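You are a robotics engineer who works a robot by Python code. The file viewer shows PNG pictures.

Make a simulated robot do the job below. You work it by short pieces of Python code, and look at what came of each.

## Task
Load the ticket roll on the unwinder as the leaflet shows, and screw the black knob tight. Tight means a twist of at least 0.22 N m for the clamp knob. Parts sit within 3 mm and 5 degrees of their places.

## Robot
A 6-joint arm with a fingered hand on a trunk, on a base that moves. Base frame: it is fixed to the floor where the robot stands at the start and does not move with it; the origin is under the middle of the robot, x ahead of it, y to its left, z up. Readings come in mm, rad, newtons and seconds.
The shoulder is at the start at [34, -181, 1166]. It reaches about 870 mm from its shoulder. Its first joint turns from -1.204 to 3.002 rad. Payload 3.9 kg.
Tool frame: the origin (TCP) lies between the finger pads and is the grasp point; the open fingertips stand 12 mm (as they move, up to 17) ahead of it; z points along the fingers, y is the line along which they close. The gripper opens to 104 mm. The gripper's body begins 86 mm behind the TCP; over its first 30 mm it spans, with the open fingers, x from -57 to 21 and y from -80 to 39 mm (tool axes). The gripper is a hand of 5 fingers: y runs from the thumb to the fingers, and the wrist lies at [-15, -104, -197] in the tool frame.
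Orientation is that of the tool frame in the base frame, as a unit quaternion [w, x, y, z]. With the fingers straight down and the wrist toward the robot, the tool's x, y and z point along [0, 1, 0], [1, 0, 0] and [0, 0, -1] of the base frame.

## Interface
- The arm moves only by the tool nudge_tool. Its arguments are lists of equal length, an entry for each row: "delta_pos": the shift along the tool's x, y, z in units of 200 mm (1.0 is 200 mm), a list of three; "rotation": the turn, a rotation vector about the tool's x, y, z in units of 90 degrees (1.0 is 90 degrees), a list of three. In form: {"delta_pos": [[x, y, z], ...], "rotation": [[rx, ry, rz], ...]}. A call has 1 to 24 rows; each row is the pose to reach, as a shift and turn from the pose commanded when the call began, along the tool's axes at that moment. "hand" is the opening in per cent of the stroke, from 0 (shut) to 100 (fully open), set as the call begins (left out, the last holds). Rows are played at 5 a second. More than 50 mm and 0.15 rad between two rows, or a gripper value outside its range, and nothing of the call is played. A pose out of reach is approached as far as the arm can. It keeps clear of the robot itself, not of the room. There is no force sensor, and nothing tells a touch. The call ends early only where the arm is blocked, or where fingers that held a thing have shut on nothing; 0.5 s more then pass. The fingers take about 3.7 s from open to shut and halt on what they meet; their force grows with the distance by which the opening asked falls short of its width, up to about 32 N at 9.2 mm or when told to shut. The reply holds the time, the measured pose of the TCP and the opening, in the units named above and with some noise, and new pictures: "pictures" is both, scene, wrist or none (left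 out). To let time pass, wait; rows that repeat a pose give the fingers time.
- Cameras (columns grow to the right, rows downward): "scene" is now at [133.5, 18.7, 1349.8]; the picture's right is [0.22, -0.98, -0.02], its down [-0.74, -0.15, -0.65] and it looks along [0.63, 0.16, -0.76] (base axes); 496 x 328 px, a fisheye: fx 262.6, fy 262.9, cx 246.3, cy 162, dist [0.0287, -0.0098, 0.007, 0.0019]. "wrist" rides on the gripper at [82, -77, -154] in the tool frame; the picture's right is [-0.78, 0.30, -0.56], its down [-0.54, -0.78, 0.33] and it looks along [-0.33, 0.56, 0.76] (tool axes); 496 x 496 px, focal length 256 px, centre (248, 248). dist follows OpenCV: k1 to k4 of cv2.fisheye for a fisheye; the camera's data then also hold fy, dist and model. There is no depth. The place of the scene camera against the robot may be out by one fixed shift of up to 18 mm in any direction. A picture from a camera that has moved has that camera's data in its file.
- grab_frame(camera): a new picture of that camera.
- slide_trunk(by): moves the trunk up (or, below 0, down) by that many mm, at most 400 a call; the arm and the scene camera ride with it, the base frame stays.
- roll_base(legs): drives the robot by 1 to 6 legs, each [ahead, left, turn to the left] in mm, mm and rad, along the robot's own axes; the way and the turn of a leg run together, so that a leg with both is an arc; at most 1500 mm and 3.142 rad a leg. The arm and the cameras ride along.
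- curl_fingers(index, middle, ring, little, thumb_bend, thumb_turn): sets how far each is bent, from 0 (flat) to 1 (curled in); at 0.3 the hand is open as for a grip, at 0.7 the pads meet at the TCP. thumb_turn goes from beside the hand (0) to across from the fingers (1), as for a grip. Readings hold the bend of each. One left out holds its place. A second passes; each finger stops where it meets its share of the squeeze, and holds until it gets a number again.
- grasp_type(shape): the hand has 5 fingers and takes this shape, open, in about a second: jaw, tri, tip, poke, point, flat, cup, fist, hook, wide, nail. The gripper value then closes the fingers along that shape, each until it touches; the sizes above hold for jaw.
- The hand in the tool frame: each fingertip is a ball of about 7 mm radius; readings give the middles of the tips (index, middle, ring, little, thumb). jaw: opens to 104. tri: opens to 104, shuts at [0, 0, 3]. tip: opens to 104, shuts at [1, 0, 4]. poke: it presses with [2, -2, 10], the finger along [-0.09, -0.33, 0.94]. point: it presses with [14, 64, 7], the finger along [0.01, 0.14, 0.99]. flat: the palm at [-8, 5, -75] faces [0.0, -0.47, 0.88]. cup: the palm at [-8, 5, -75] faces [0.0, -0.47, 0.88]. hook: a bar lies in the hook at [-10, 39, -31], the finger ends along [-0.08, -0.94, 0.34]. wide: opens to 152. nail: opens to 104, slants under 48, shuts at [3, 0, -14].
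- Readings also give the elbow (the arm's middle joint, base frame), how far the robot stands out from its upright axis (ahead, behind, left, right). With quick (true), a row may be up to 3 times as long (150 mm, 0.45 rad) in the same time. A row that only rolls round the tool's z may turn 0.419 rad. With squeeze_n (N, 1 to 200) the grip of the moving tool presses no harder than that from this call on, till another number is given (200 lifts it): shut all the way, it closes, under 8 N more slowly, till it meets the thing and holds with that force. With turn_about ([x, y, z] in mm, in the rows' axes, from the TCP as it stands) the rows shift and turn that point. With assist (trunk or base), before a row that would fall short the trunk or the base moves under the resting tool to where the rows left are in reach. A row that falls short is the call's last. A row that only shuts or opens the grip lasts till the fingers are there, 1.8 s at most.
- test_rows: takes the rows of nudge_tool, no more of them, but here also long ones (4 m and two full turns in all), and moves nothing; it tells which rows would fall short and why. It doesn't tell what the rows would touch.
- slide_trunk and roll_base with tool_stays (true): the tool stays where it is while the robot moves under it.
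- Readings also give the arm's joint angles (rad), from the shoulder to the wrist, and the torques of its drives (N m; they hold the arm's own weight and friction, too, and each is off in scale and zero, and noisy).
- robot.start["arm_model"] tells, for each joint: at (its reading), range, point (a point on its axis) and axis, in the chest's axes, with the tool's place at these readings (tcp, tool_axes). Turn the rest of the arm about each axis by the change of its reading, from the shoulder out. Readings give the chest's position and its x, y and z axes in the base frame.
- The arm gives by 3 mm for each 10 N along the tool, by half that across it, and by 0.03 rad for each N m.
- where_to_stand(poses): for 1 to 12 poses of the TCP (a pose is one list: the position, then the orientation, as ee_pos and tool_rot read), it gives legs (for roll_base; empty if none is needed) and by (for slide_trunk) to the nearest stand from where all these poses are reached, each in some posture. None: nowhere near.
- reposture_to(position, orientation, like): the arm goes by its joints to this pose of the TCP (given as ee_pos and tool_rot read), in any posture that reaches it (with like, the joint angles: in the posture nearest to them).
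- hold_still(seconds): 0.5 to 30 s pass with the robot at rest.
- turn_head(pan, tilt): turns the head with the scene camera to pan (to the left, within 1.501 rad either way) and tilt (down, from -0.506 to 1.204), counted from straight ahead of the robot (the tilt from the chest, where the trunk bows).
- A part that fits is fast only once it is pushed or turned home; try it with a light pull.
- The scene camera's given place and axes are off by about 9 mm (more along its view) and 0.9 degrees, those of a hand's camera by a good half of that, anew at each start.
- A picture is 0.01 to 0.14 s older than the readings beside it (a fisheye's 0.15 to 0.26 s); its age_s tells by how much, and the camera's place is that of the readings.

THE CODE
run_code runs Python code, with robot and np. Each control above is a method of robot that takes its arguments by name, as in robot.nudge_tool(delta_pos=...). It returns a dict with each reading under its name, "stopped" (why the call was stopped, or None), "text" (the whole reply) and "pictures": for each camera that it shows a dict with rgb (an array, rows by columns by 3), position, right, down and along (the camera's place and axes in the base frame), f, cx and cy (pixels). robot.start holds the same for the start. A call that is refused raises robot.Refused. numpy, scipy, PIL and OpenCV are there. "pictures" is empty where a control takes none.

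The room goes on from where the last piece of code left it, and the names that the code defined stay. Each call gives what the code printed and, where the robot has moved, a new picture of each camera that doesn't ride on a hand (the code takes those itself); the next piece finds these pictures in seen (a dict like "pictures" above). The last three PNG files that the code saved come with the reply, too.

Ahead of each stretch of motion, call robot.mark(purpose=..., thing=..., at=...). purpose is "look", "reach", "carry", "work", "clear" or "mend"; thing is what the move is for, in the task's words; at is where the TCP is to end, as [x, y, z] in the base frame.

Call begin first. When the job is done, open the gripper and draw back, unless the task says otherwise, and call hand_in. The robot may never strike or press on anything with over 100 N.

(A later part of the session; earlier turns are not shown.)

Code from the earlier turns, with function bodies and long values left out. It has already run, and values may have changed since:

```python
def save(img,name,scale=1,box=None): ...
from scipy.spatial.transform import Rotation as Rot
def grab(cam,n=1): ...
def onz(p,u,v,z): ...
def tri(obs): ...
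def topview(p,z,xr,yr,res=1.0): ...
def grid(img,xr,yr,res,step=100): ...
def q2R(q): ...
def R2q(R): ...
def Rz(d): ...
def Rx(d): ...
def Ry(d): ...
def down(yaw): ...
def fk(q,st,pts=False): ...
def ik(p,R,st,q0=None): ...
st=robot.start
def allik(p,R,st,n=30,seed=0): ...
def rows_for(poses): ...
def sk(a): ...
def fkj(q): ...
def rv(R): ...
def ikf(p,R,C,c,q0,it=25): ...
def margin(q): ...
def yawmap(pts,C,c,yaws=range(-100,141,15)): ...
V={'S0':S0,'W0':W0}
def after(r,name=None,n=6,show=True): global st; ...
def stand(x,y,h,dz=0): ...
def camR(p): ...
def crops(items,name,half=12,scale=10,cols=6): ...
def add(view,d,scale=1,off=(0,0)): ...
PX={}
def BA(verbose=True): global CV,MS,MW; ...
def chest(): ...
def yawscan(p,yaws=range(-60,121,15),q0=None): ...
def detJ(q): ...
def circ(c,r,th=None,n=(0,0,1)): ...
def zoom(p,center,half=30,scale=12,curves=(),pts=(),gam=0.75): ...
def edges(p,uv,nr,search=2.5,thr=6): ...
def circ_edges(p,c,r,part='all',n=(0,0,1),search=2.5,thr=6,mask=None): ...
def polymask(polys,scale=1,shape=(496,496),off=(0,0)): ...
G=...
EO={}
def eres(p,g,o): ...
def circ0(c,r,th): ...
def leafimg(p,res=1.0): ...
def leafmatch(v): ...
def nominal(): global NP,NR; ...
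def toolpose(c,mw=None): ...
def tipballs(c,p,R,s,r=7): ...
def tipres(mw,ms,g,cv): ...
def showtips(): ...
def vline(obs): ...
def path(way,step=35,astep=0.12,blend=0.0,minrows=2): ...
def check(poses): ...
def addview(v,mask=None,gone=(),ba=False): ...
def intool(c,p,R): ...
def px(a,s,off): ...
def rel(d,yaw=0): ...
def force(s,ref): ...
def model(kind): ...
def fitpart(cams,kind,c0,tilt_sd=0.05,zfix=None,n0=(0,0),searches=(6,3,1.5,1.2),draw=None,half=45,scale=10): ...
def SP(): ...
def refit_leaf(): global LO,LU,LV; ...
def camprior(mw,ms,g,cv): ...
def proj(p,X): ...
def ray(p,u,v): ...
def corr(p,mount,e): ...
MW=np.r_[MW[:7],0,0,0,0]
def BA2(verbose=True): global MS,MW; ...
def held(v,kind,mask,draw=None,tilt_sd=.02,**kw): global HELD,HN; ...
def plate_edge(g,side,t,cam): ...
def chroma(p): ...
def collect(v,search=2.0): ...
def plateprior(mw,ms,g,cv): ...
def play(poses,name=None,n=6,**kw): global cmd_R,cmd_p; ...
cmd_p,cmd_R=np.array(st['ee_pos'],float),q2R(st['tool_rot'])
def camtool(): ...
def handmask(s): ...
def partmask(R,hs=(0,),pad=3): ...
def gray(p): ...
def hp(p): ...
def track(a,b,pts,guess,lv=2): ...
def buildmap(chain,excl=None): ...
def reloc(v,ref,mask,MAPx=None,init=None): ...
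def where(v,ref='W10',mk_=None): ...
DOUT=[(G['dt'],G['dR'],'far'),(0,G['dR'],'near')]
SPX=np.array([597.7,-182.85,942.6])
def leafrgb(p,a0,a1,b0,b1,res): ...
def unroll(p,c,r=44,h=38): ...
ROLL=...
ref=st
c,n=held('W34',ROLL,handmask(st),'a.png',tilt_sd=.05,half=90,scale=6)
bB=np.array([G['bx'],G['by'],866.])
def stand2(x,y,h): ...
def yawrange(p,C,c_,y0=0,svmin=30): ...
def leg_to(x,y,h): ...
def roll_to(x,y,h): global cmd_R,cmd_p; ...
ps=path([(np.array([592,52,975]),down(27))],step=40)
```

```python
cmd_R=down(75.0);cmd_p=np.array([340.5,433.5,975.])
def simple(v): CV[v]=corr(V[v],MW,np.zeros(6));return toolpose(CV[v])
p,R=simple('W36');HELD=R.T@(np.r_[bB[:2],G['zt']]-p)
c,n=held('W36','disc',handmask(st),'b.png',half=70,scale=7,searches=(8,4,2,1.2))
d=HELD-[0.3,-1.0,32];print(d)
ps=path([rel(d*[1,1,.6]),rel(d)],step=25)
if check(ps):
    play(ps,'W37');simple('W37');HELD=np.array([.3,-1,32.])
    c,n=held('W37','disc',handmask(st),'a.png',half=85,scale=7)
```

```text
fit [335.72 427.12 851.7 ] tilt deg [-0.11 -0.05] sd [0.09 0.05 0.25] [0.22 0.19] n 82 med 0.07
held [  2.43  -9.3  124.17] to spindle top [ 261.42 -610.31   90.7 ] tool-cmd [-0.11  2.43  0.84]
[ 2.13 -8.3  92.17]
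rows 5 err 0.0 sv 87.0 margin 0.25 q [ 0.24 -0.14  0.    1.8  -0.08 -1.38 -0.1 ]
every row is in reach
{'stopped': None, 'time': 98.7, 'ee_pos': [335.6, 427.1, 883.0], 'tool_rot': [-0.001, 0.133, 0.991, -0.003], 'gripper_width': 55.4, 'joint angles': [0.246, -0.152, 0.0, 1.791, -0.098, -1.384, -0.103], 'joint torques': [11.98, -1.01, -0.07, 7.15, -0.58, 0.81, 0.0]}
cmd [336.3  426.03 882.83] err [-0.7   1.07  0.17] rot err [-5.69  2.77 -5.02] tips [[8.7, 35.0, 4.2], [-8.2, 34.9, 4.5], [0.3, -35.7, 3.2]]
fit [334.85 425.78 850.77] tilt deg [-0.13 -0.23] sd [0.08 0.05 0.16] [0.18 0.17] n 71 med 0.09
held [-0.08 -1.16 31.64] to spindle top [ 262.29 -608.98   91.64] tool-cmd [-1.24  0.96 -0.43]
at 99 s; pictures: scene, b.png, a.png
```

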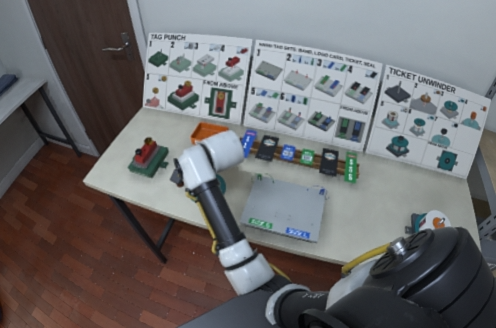

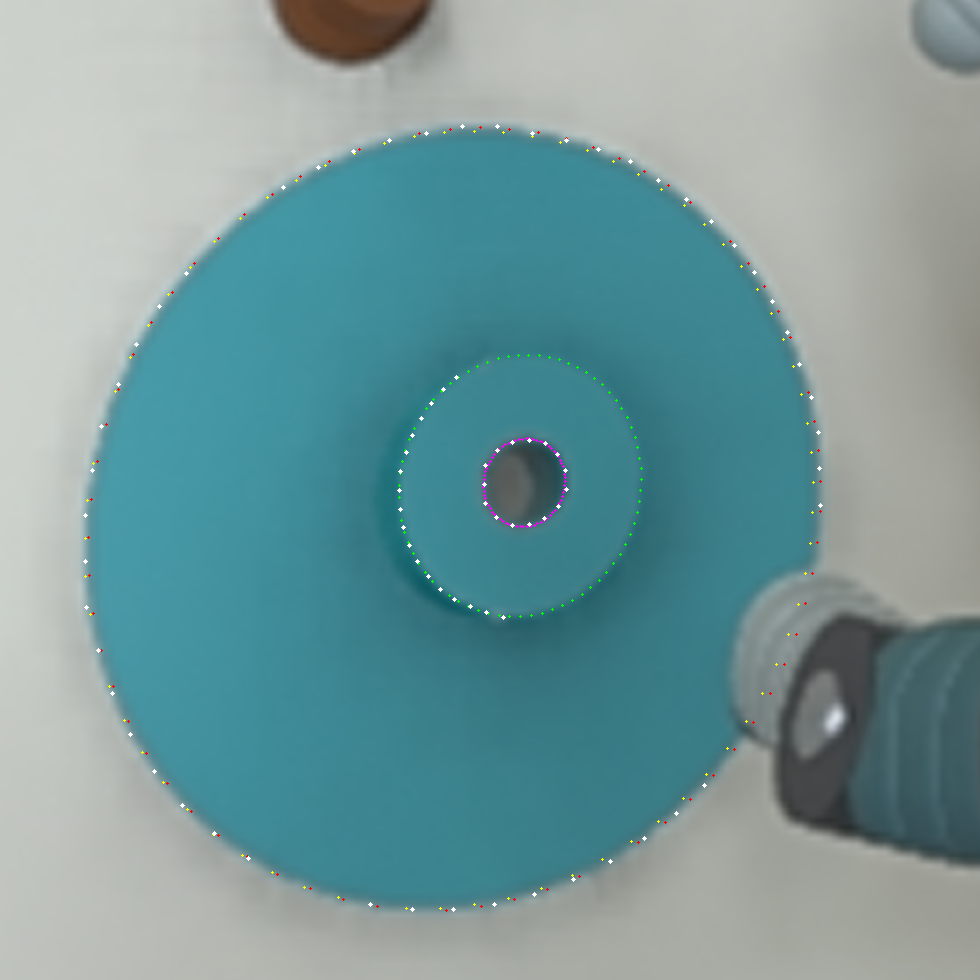

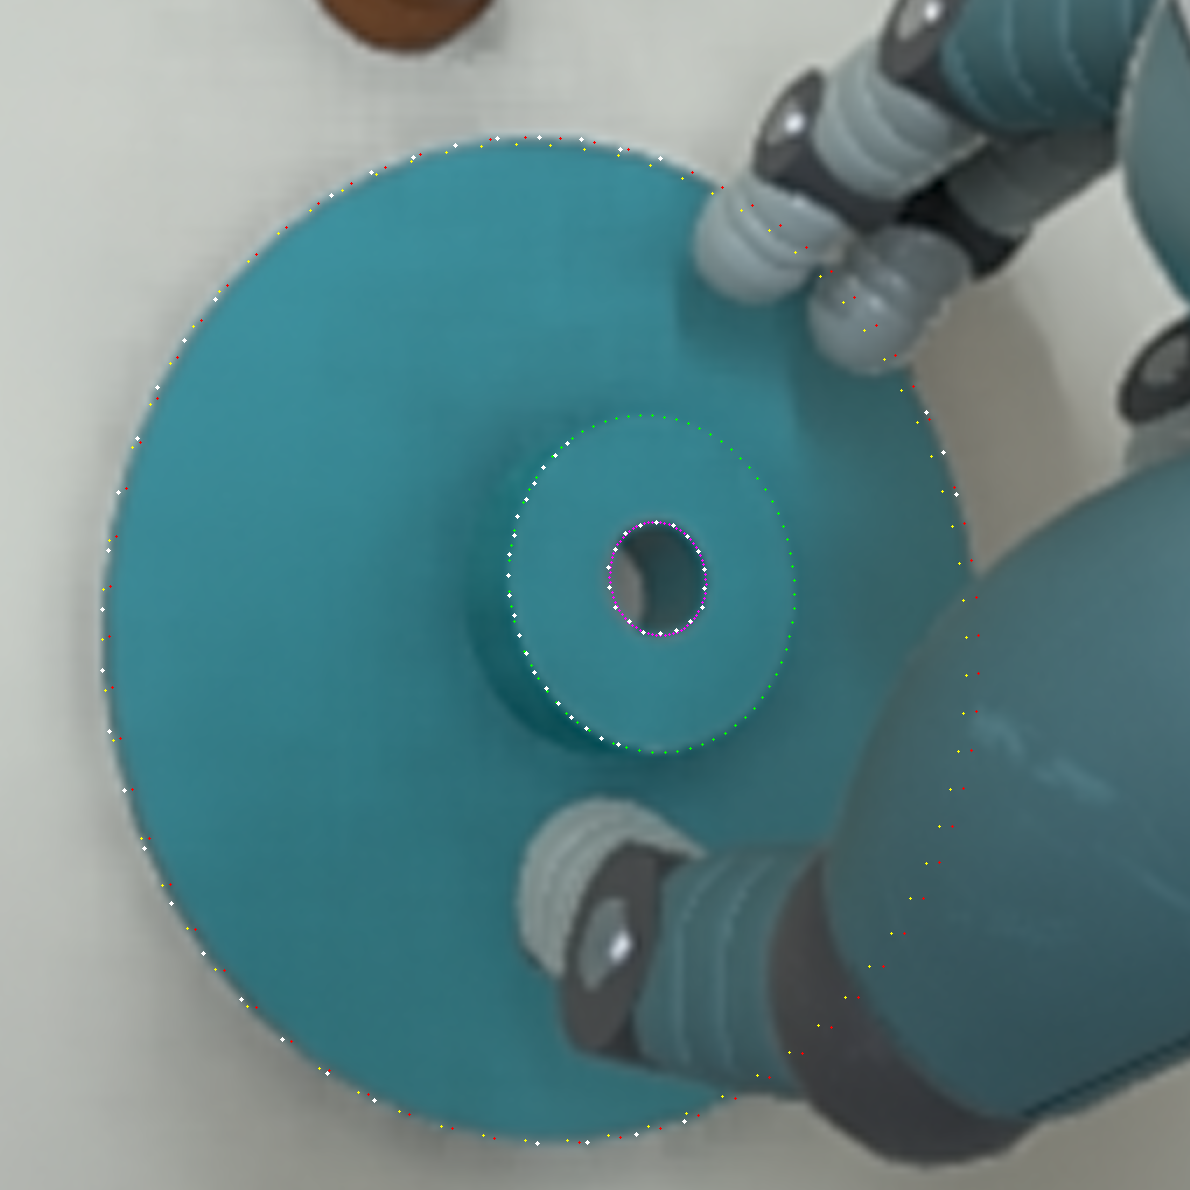

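```python
d=HELD-[0.3,-1.0,14.8];ref=st
play(path([rel(d)],step=9));print('F',force(st,ref))
play([(cmd_p,cmd_R)],'W38',hand=0,squeeze_n=12);simple('W38');HELD=np.array([.3,-1,14.8])
c,n=held('W38','disc',handmask(st));H0=HELD.copy()
robot.mark(purpose='carry',thing='upper disc of the unwinder',at=[598,-183,931])
ps=path([(cmd_p+[0,0,30],cmd_R),(np.array([385,424,965]),down(65)),(np.array([475,420,988]),down(44))],step=22,astep=.09,blend=.7)
if st['gripper_width']>25 and check(ps):
    play(ps,'W39');simple('W39');c,n=held('W39','disc',handmask(st),'b.png',half=90,scale=6)
    if np.linalg.norm(HELD-H0)<2:
        roll_to(0,10,12.5)
        after(st,'W40',show=False);mk=handmask(st)|partmask(57)
        addview('W40',mk|polymask([[(380,780),(760,780),(760,1150),(380,1150)]],3),gone=('washer','A','sleeve','roll','B'));EO.pop('W40')
        c,n=held('W40','disc',handmask(st));print(c-SPX)
        save(V['W40']['rgb'],'a.png',2)
```

```text
{'stopped': None, 'time': 99.5, 'ee_pos': [337.0, 426.3, 866.3], 'tool_rot': [-0.001, 0.133, 0.991, -0.002], 'gripper_width': 55.4, 'joint angles': [0.229, -0.141, 0.0, 1.756, -0.089, -1.332, -0.098], 'joint torques': [11.92, -0.74, -0.31, 7.02, -0.65, 0.82, -0.05]}
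cmd [336.62 425.78 865.99] err [0.38 0.52 0.31] rot err [-3.71  2.51 -5.02] tips [[8.7, 35.0, 4.2], [-8.2, 34.9, 4.5], [0.3, -35.7, 3.2]]
F [-0.57 -0.15  0.52]
{'stopped': None, 'time': 101.4, 'ee_pos': [337.0, 426.3, 866.3], 'tool_rot': [-0.001, 0.133, 0.991, -0.002], 'gripper_width': 30.2, 'joint angles': [0.229, -0.141, 0.0, 1.756, -0.089, -1.332, -0.098], 'joint torques': [12.4, -1.11, -0.15, 7.27, -0.66, 0.75, -0.03]}
cmd [336.62 425.78 865.99] err [0.38 0.52 0.31] rot err [-3.71  2.51 -5.02] tips [[8.5, 20.2, 4.3], [-8.2, 20.2, 3.4], [0.3, -24.6, 2.8]]
fit [336.29 425.32 851.46] tilt deg [-0.35  0.07] sd [0.07 0.05 0.15] [0.16 0.18] n 67 med 0.1
held [ 1.27 -1.46 14.7 ] to spindle top [ 260.85 -608.52   90.95] tool-cmd [1.27 0.68 0.16]
rows 11 err 0.2 sv 90.0 margin 0.26 q [ 0.5   0.12  0.    1.72 -0.15 -1.62  0.38]
every row is in reach
{'stopped': None, 'time': 104.7, 'ee_pos': [476.4, 419.2, 989.5], 'tool_rot': [0.0, 0.392, 0.92, 0.0], 'gripper_width': 30.2, 'joint angles': [0.503, 0.11, 0.0, 1.728, -0.166, -1.625, 0.38], 'joint torques': [15.11, 2.96, -0.25, 6.94, -0.84, 0.64, -0.05]}
cmd [475. 420. 988.] err [ 1.4 -0.8  1.5] rot err [ 0.    0.   -2.73] tips [[8.5, 20.2, 4.3], [-8.2, 20.2, 3.4], [0.3, -24.6, 2.8]]
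fit [474.54 420.46 973.42] tilt deg [-1.18  0.56] sd [0.11 0.06 0.18] [0.22 0.2 ] n 61 med 0.16
held [ 0.98 -1.24 15.09] to spindle top [ 122.6  -603.66  -31.01] tool-cmd [1.09 0.61 0.51]
{'stopped': None, 'time': 107.5, 'ee_pos': [599.1, -177.5, 987.9], 'tool_rot': [0.0, 0.789, 0.615, 0.001], 'gripper_width': 30.1, 'joint angles': [0.501, 0.11, 0.0, 1.73, -0.166, -1.625, 0.38], 'joint torques': [16.05, 2.07, -0.29, 6.24, -0.84, 0.76, -0.04]}
[-3.1  10.    0.22] 12.490479933851946
cmd [ 596.04 -174.29  988.  ] err [ 3.06 -3.21 -0.1 ] [ 1.23 -1.58 -2.55]
W40 corr [-0.05 -0.06 -0.14 -1.32  0.88 -1.97] n 50 leaf 16 med 0.0793046994278626
fit [ 597.59 -175.09  974.32] tilt deg [0.9  1.69] sd [0.08 0.12 0.26] [0.28 0.29] n 51 med 0.22
held [ 1.22 -1.11 14.87] to spindle top [ -0.46  -8.11 -31.91] tool-cmd [ 2.35 -2.22  1.19]
[-0.11  7.76 31.72]
at 108 s; pictures: scene, b.png, a.png
```

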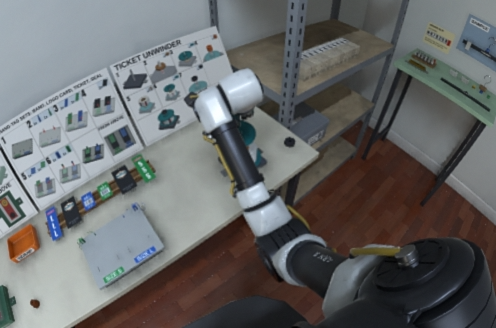

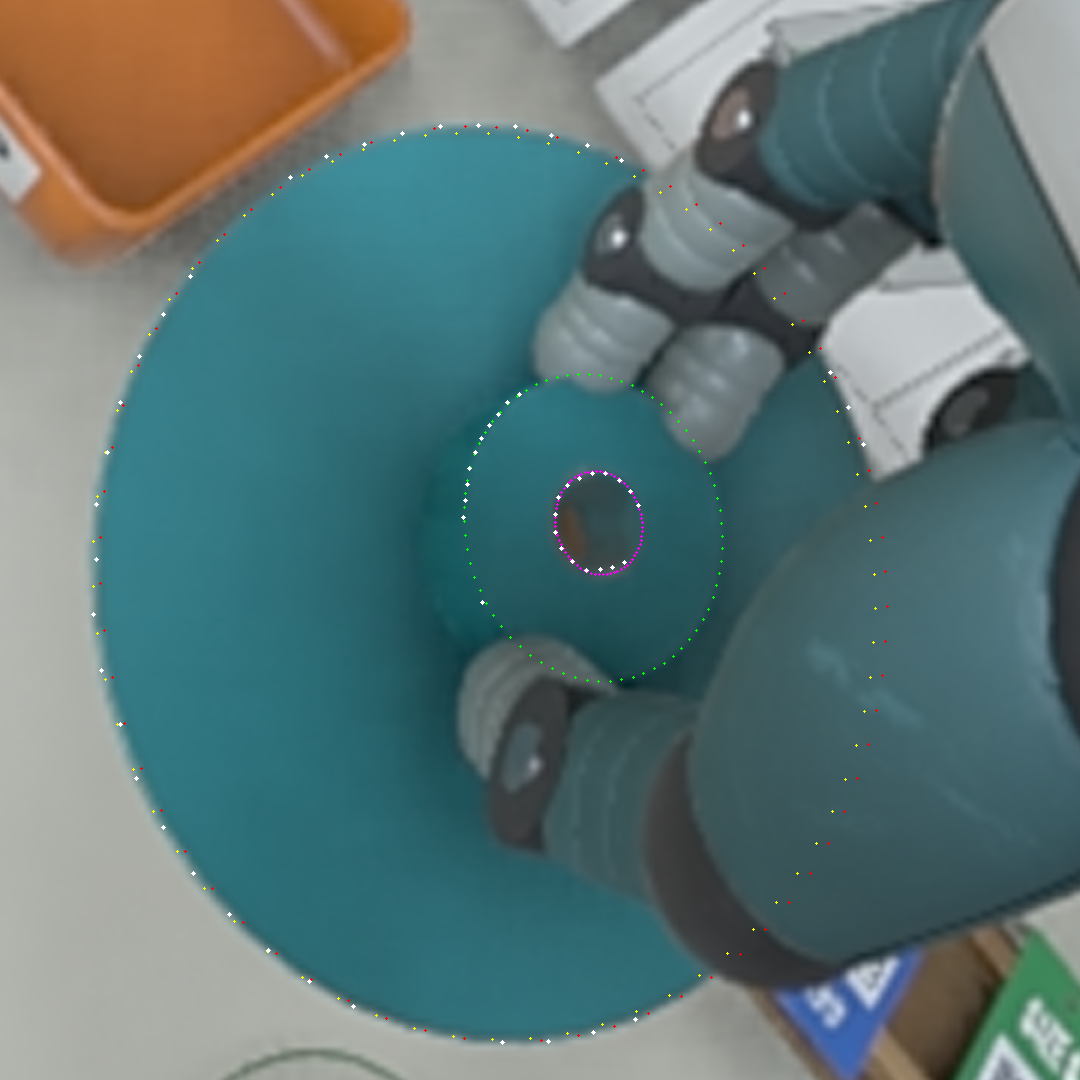

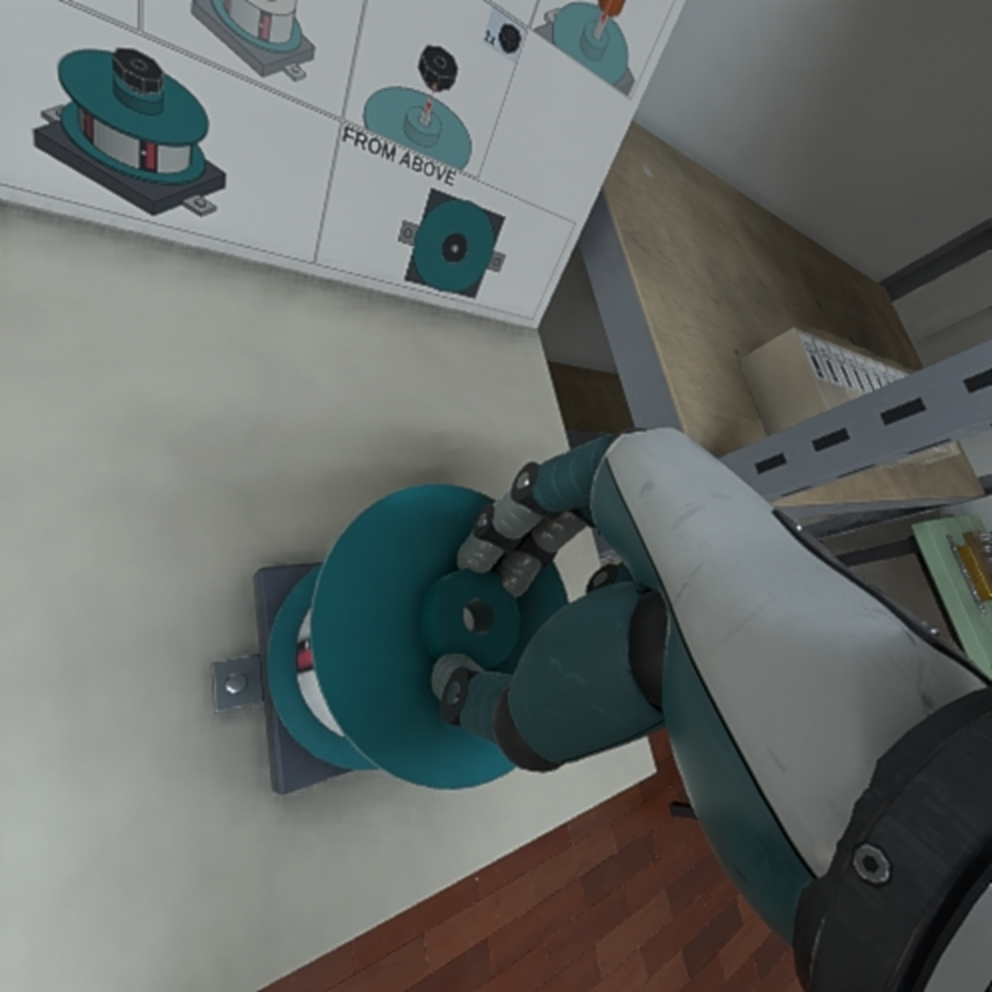

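```python
def level(n,c,dest,k=1.0):
    D=Rot.from_rotvec(k*np.cross(n,[0,0,1])).as_matrix();R2=D@cmd_R
    return cmd_p+(dest-c)+cmd_R@HELD-R2@HELD,R2
mk=handmask(st)|partmask(57)|polymask([[(380,780),(760,780),(760,1230),(380,1230)]],3)
g=level(n,c,SPX+[0,0,4],.8)
play(path([g],step=12),'W41');c=where('W41');c,n=held('W41','disc',handmask(st));print(c-SPX);ref=st
d=(SPX-c)*[1,1,0]
if np.linalg.norm(d)<2.2:
    play(path([(cmd_p+d+[0,0,-1.5],cmd_R),(cmd_p+d+[0,0,934.5-c[2]],cmd_R)],step=3),'W42');c=where('W42','W11');print('F',force(st,ref))
    c,n=held('W42','disc',handmask(st),'a.png',half=90,scale=6);print(c-SPX)
```

```text
{'stopped': None, 'time': 109.2, 'ee_pos': [598.3, -183.2, 960.9], 'tool_rot': [-0.006, 0.788, 0.616, 0.014], 'gripper_width': 30.1, 'joint angles': [0.438, 0.148, 0.0, 1.719, -0.11, -1.539, 0.422], 'joint torques': [15.16, 3.69, -0.17, 6.37, -0.87, 0.84, -0.01]}
cmd [ 595.96 -182.4   960.25] err [ 2.34 -0.8   0.65] rot err [ 3.06 -2.17  0.25] tips [[8.5, 20.2, 4.3], [-8.2, 20.2, 3.4], [0.3, -24.6, 2.8]]
W41 reloc [ 1.2   1.36  0.62 -2.66  1.93 -2.25] n 60 med 0.07586757178197336
part-spindle [0.33 0.84 4.28] tool-cmd [ 2.69 -1.42  1.46]
fit [ 597.83 -182.1   946.85] tilt deg [-0.61 -0.39] sd [0.06 0.1  0.17] [0.21 0.23] n 54 med 0.13
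held [ 1.09 -1.29 14.89] to spindle top [-0.69 -1.1  -4.45] tool-cmd [ 2.69 -1.42  1.46]
[0.13 0.75 4.25]
{'stopped': None, 'time': 110.8, 'ee_pos': [597.5, -186.0, 948.7], 'tool_rot': [-0.006, 0.788, 0.616, 0.014], 'gripper_width': 28.7, 'joint angles': [0.419, 0.15, 0.0, 1.703, -0.108, -1.508, 0.429], 'joint torques': [14.42, 3.49, -0.1, 7.04, -0.93, 0.85, -0.01]}
cmd [ 595.83 -183.15  947.9 ] err [ 1.67 -2.85  0.8 ] rot err [ 3.06 -2.17  0.25] tips [[8.5, 20.2, 4.3], [-7.8, 21.1, 4.5], [0.3, -24.6, 2.8]]
W42 reloc [ 1.7   1.32  0.16 -2.71  3.01 -2.3 ] n 61 med 0.07676928855549647
part-spindle [-0.02 -0.65 -7.61] tool-cmd [ 2.69 -2.06  1.95]
F [ 0.61  0.01 -0.56]
fit [ 597.77 -182.49  934.64] tilt deg [-0.61 -4.05] sd [0.06 0.1  0.18] [0.18 0.2 ] n 57 med 0.13
held [ 2.08 -1.45 15.26] to spindle top [-0.63 -0.71  7.76] tool-cmd [ 2.69 -2.06  1.95]
[ 0.07  0.36 -7.96]
at 111 s; pictures: scene, a.png
```

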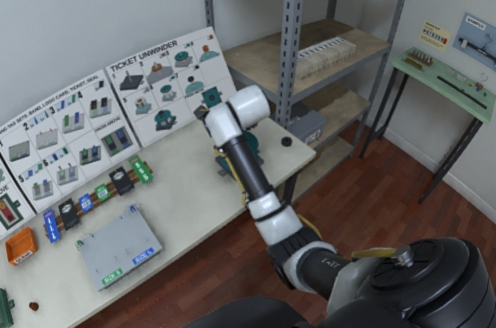

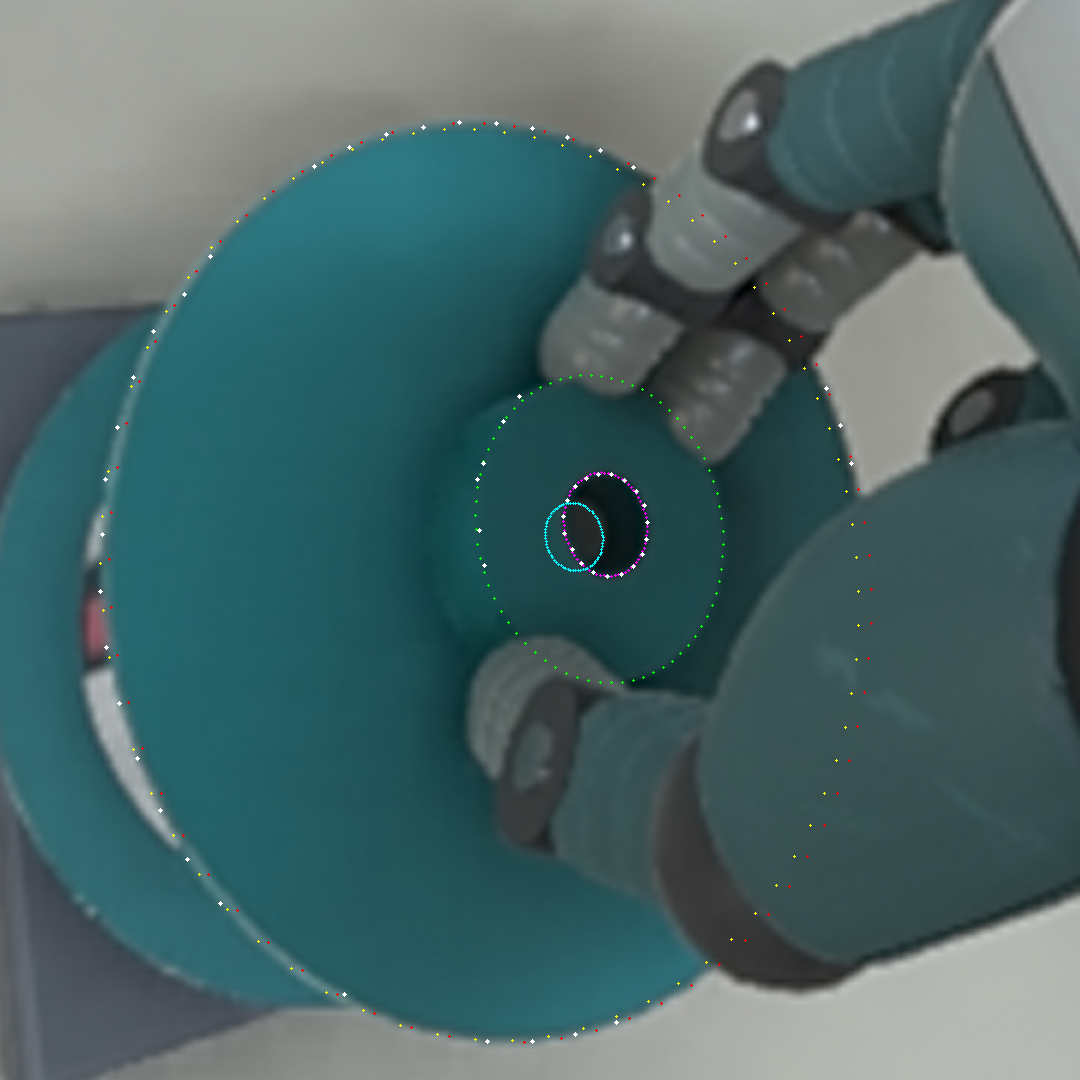

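```python
g=level(n,c,np.r_[SPX[:2]+[0,.1],c[2]-2],.85)
play(path([g,(g[0]+[0,0,-9],g[1])],step=3,astep=.035),'W43');c=where('W43','W12');F=force(st,ref);print('F',F)
c,n=held('W43',DOUT,handmask(st),'a.png',half=90,scale=6,tilt_sd=.05);print(c-SPX)
if c[2]<925.5 and F[2]<3:
    g=level(n,c,np.r_[c[:2],915.7],.6)
    play(path([g],step=3),'W44');c=where('W44','W12');F=force(st,ref);print('F',F)
    c,n=held('W44',DOUT,handmask(st),'b.png',half=90,scale=6,tilt_sd=.05);print(c-SPX,c[2]-G['zt'])
```

```text
{'stopped': None, 'time': 112.2, 'ee_pos': [598.3, -185.2, 937.8], 'tool_rot': [0.015, 0.788, 0.615, -0.009], 'gripper_width': 28.9, 'joint angles': [0.421, 0.112, 0.0, 1.662, -0.194, -1.48, 0.398], 'joint torques': [14.5, 3.5, -0.19, 6.76, -1.12, 0.83, -0.03]}
cmd [ 595.9  -182.5   937.03] err [ 2.4  -2.7   0.77] rot err [ 1.64 -0.93 -1.57] tips [[8.5, 20.2, 4.3], [-9.3, 21.0, 4.2], [0.3, -24.6, 2.8]]
W43 reloc [ 1.18  1.82  1.25 -0.73  2.52 -0.67] n 63 med 0.12804551665888653
part-spindle [ -0.23  -0.14 -18.57] tool-cmd [ 2.46 -2.3   2.34]
F [ 0.27  0.95 -0.29]
fit [ 597.33 -183.    924.14] tilt deg [-0.21 -0.61] sd [0.08 0.12 0.24] [0.32 0.22] n 30 med 0.1
held [ 2.03 -1.58 15.15] to spindle top [-0.2  -0.2  18.26] tool-cmd [ 2.46 -2.3   2.34]
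[ -0.37  -0.15 -18.46]
{'stopped': None, 'time': 113.2, 'ee_pos': [598.4, -184.9, 930.7], 'tool_rot': [0.017, 0.788, 0.615, -0.012], 'gripper_width': 28.9, 'joint angles': [0.414, 0.108, 0.0, 1.644, -0.202, -1.461, 0.398], 'joint torques': [13.57, 2.84, -0.31, 5.74, -1.3, 0.7, -0.06]}
cmd [ 595.93 -182.4   928.6 ] err [ 2.47 -2.5   2.1 ] rot err [ 1.22 -0.84 -1.62] tips [[8.5, 20.2, 4.3], [-9.5, 20.3, 3.9], [0.3, -24.6, 2.8]]
W44 reloc [ 1.2   0.39  0.86 -0.35  0.56  0.2 ] n 57 med 0.1586980124987316
part-spindle [ -0.26  -0.42 -25.63] tool-cmd [ 2.58 -2.57  3.61]
F [-0.61  2.6   1.93]
fit [ 597.34 -183.08  917.18] tilt deg [-0.04  0.27] sd [0.07 0.12 0.24] [0.29 0.23] n 31 med 0.09
held [ 2.18 -1.72 14.93] to spindle top [-0.21 -0.11 25.23] tool-cmd [ 2.58 -2.57  3.61]
[ -0.36  -0.23 -25.42] 66.23040835064853
at 113 s; pictures: scene, a.png, b.png
```

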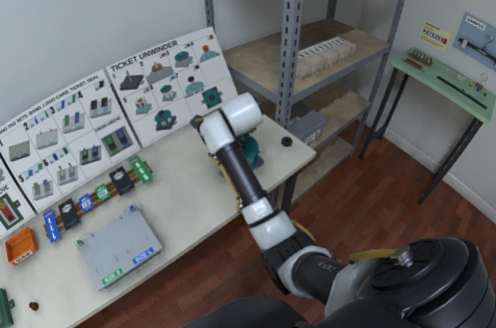

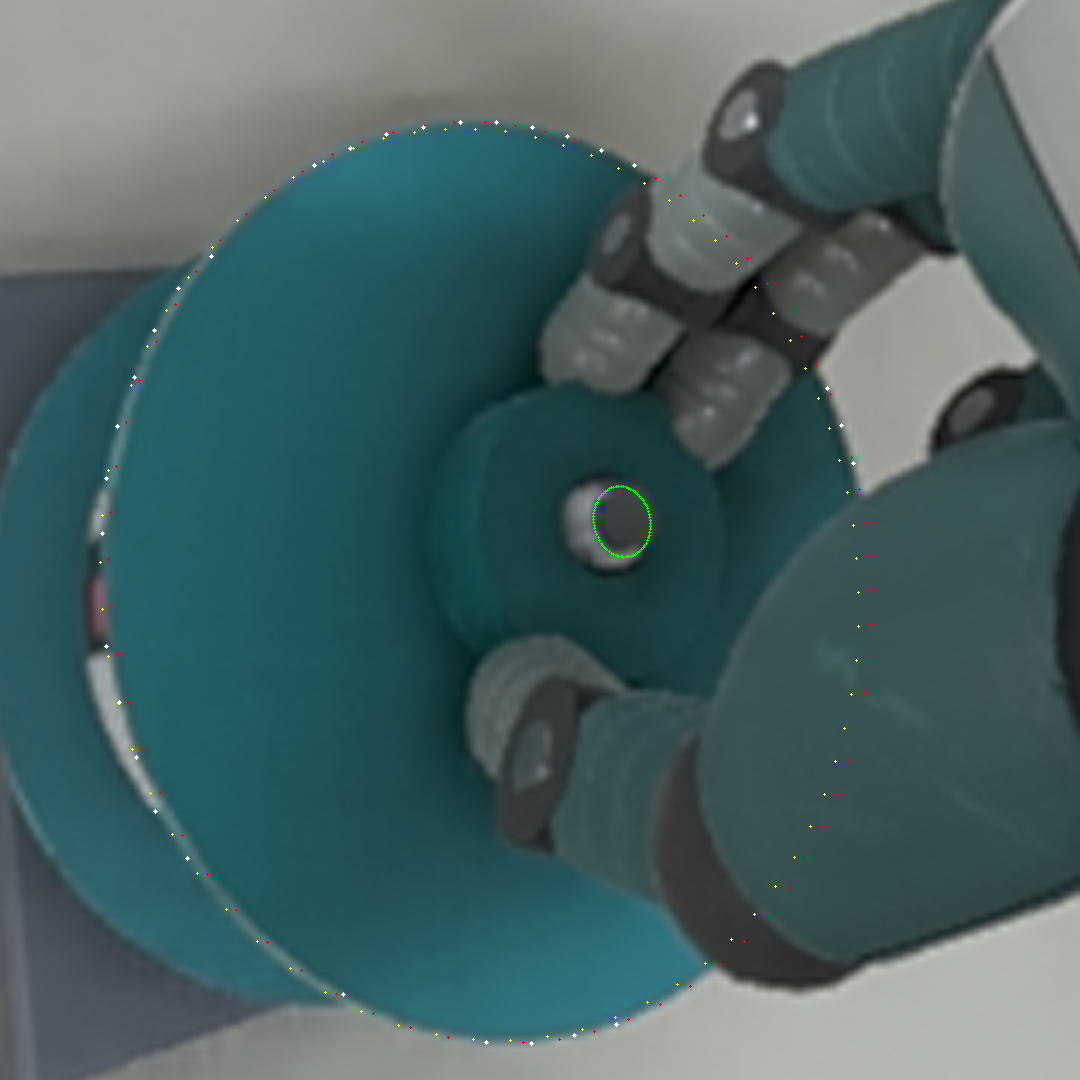

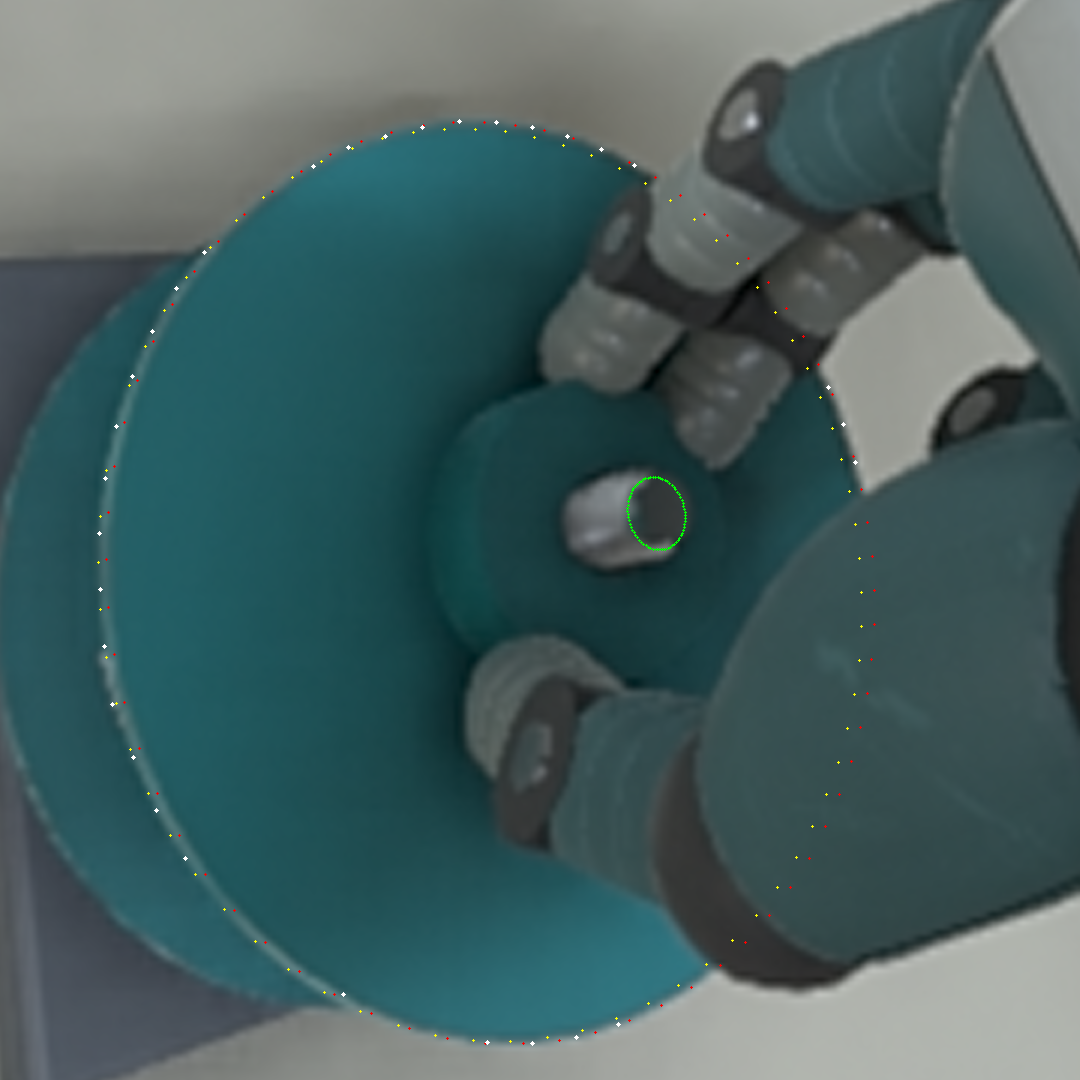

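```python
k=PX['knob'];xr=(k[0]-30,k[0]+30);yr=(k[1]-30,k[1]+30)
def octa(c,a,th,n=8,N=(0,0,1)):
    R=a/np.cos(np.pi/8);Vx=circ(c,R,np.radians(th+22.5+45*np.arange(9)),N)
    return np.vstack([Vx[i]+np.outer((np.arange(n)+.5)/n,Vx[i+1]-Vx[i]) for i in range(8)])
ims=[(255*(topview(CV[v],k[2],xr,yr,.125)/255)**.5) for v in ('W0','W1','W2')]
save(np.hstack([grid(i,xr,yr,.125,10) for i in ims]),'a.png');print(k)
```

```text
[ 618.19 -351.96  870.73]
at 113 s; pictures: a.png
```

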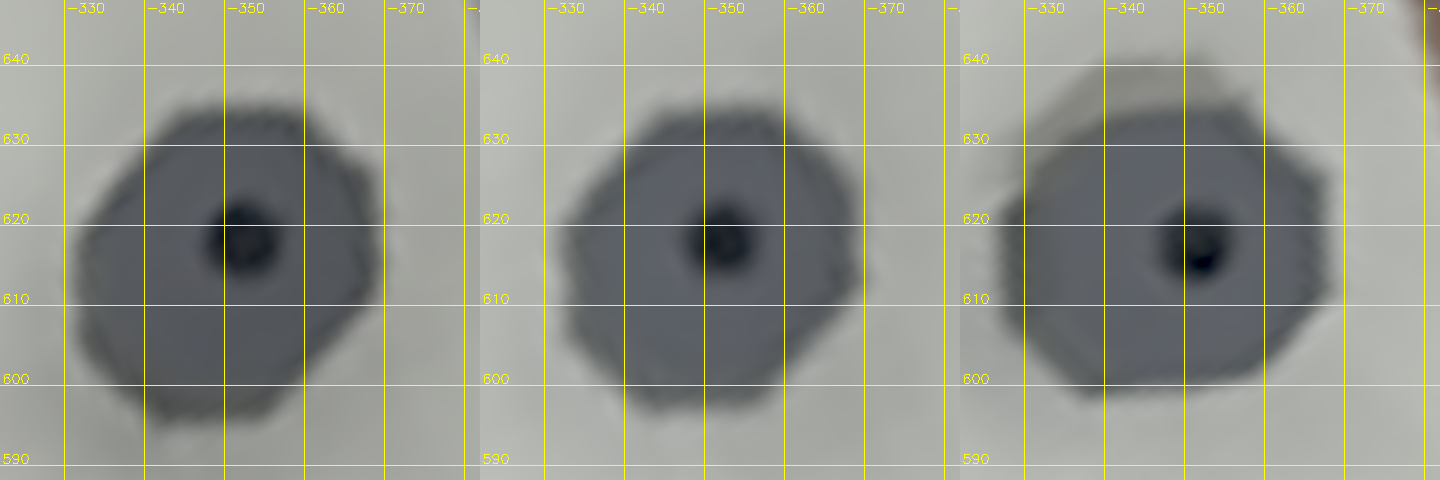

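```python
robot.mark(purpose='clear',thing='upper disc of the unwinder',at=[597,-183,975])
play([(cmd_p+[0,0,1.5],cmd_R)],hand=48)
Rg=down(2.5);goal=np.array([k[0],k[1],893])-Rg@[0.3,-1.2,0]-[2.3,-2,0]
robot.mark(purpose='reach',thing='black knob',at=[goal[0],goal[1],868])
ps=path([(np.r_[cmd_p[:2],972],down(-14)),(np.array([606,-270,962]),down(-6)),(goal+[-1,8,22],down(2)),(goal,Rg)],step=30,blend=.6)
if st['gripper_width']>40 and check(ps):
    play(ps,'W45');addview('W45',handmask(st),gone=('washer','A','sleeve','roll','B','plate'));EO.pop('W45')
    save(V['W45']['rgb'],'a.png',2);save(V['S45']['rgb'],'b.png',8,(190,90,330,200))
    save(zoom(CV['W45'],k,40,13,[octa(k,17,2.5),octa(k-[0,0,12],17,2.5),circ(k,5),circ(k-[0,0,20],11)],gam=.45),'c.png')
```

```text
{'stopped': None, 'time': 113.9, 'ee_pos': [598.4, -185.4, 931.7], 'tool_rot': [0.017, 0.788, 0.615, -0.014], 'gripper_width': 35.8, 'joint angles': [0.414, 0.11, 0.0, 1.644, -0.202, -1.463, 0.398], 'joint torques': [14.33, 2.34, -0.1, 7.06, -1.05, 0.75, -0.03]}
cmd [ 595.93 -182.4   930.1 ] err [ 2.47 -3.    1.6 ] rot err [-1.24  2.31 -1.69] tips [[9.3, 24.2, 4.2], [-8.8, 23.8, 3.2], [-0.5, -27.8, 3.2]]
at 114 s; pictures: scene
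```

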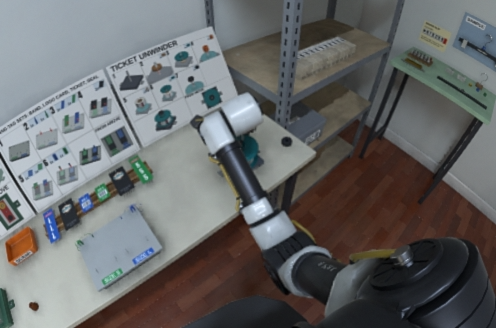

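```python
w=grab('wrist',4);save(w['rgb'],'a.png',6,(140,210,320,410))
```

```text
at 114 s; pictures: a.png
```

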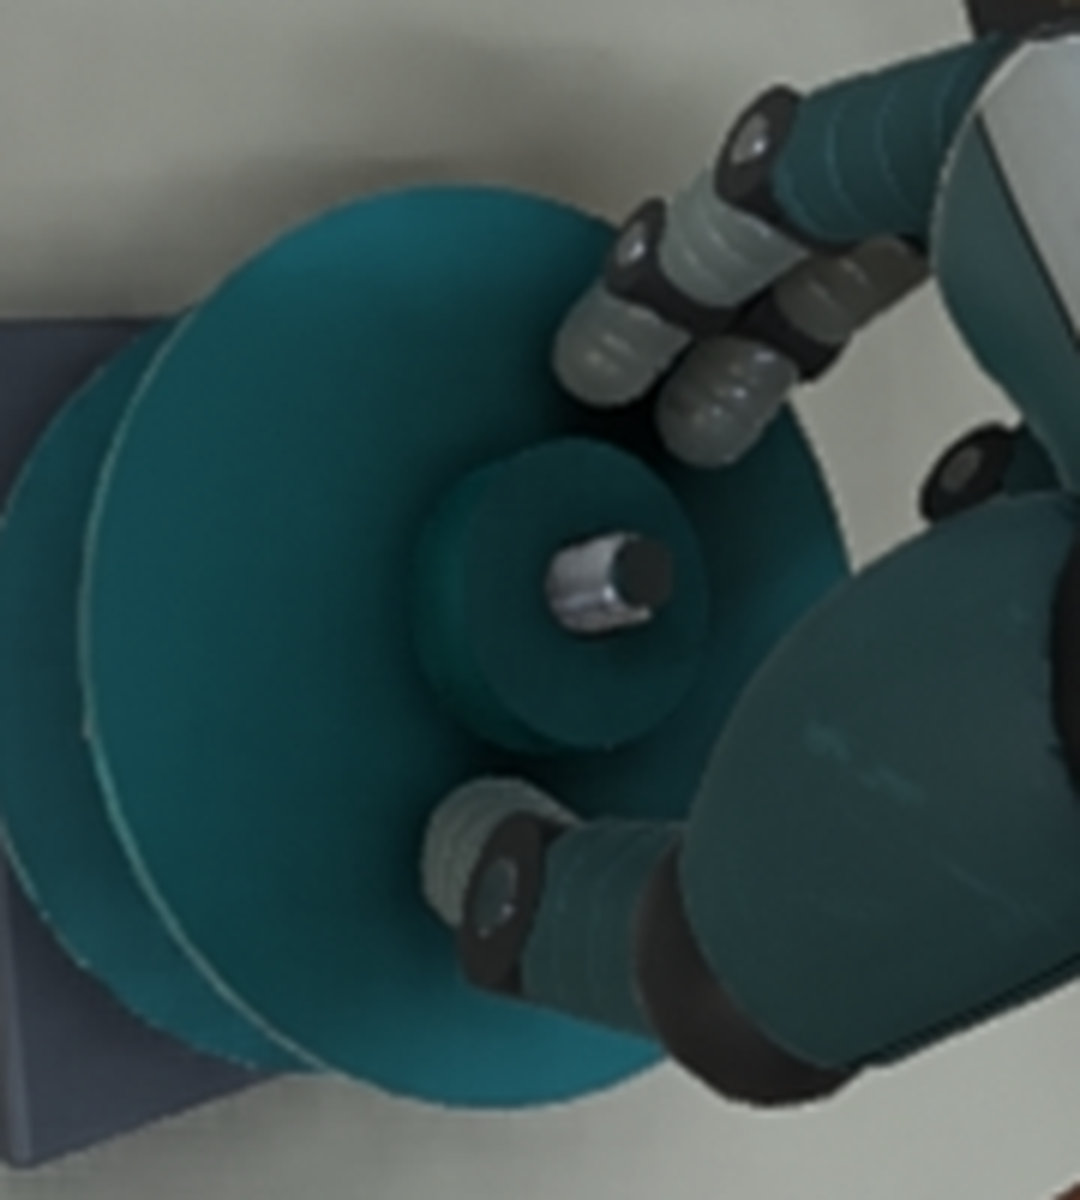

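```python
V['W44b']=w;w['st']=st
if check(ps):
    play(ps,'W45');addview('W45',handmask(st),gone=('washer','A','sleeve','roll','B','plate'));EO.pop('W45')
    save(V['W45']['rgb'],'a.png',2);save(V['S45']['rgb'],'b.png',8,(190,90,330,200))
    save(zoom(CV['W45'],k,40,13,[octa(k,17,2.5),octa(k-[0,0,12],17,2.5),circ(k,5),circ(k-[0,0,20],11)],gam=.45),'c.png')
```

```text
rows 10 err 0.2 sv 87.0 margin 0.45 q [ 0.35  0.63  0.    1.41  0.55 -1.13  0.09]
every row is in reach
{'stopped': None, 'time': 116.6, 'ee_pos': [619.4, -353.3, 892.7], 'tool_rot': [-0.001, 0.692, 0.722, 0.0], 'gripper_width': 50.2, 'joint angles': [0.349, 0.632, 0.0, 1.422, 0.548, -1.145, 0.094], 'joint torques': [13.51, 9.69, -0.13, 6.06, -0.93, 0.82, -0.09]}
cmd [ 617.1 -350.2  893. ] err [ 2.3 -3.1 -0.3] rot err [ 1.38  1.44 -1.21] tips [[8.8, 32.4, 4.5], [-9.1, 31.8, 4.5], [-0.2, -32.5, 3.1]]
W45 corr [-0.04  0.45  0.06  0.72 -0.14  1.72] n 8 leaf 1 med 0.04195519317890728
at 117 s; pictures: scene, a.png, b.png, c.png
```

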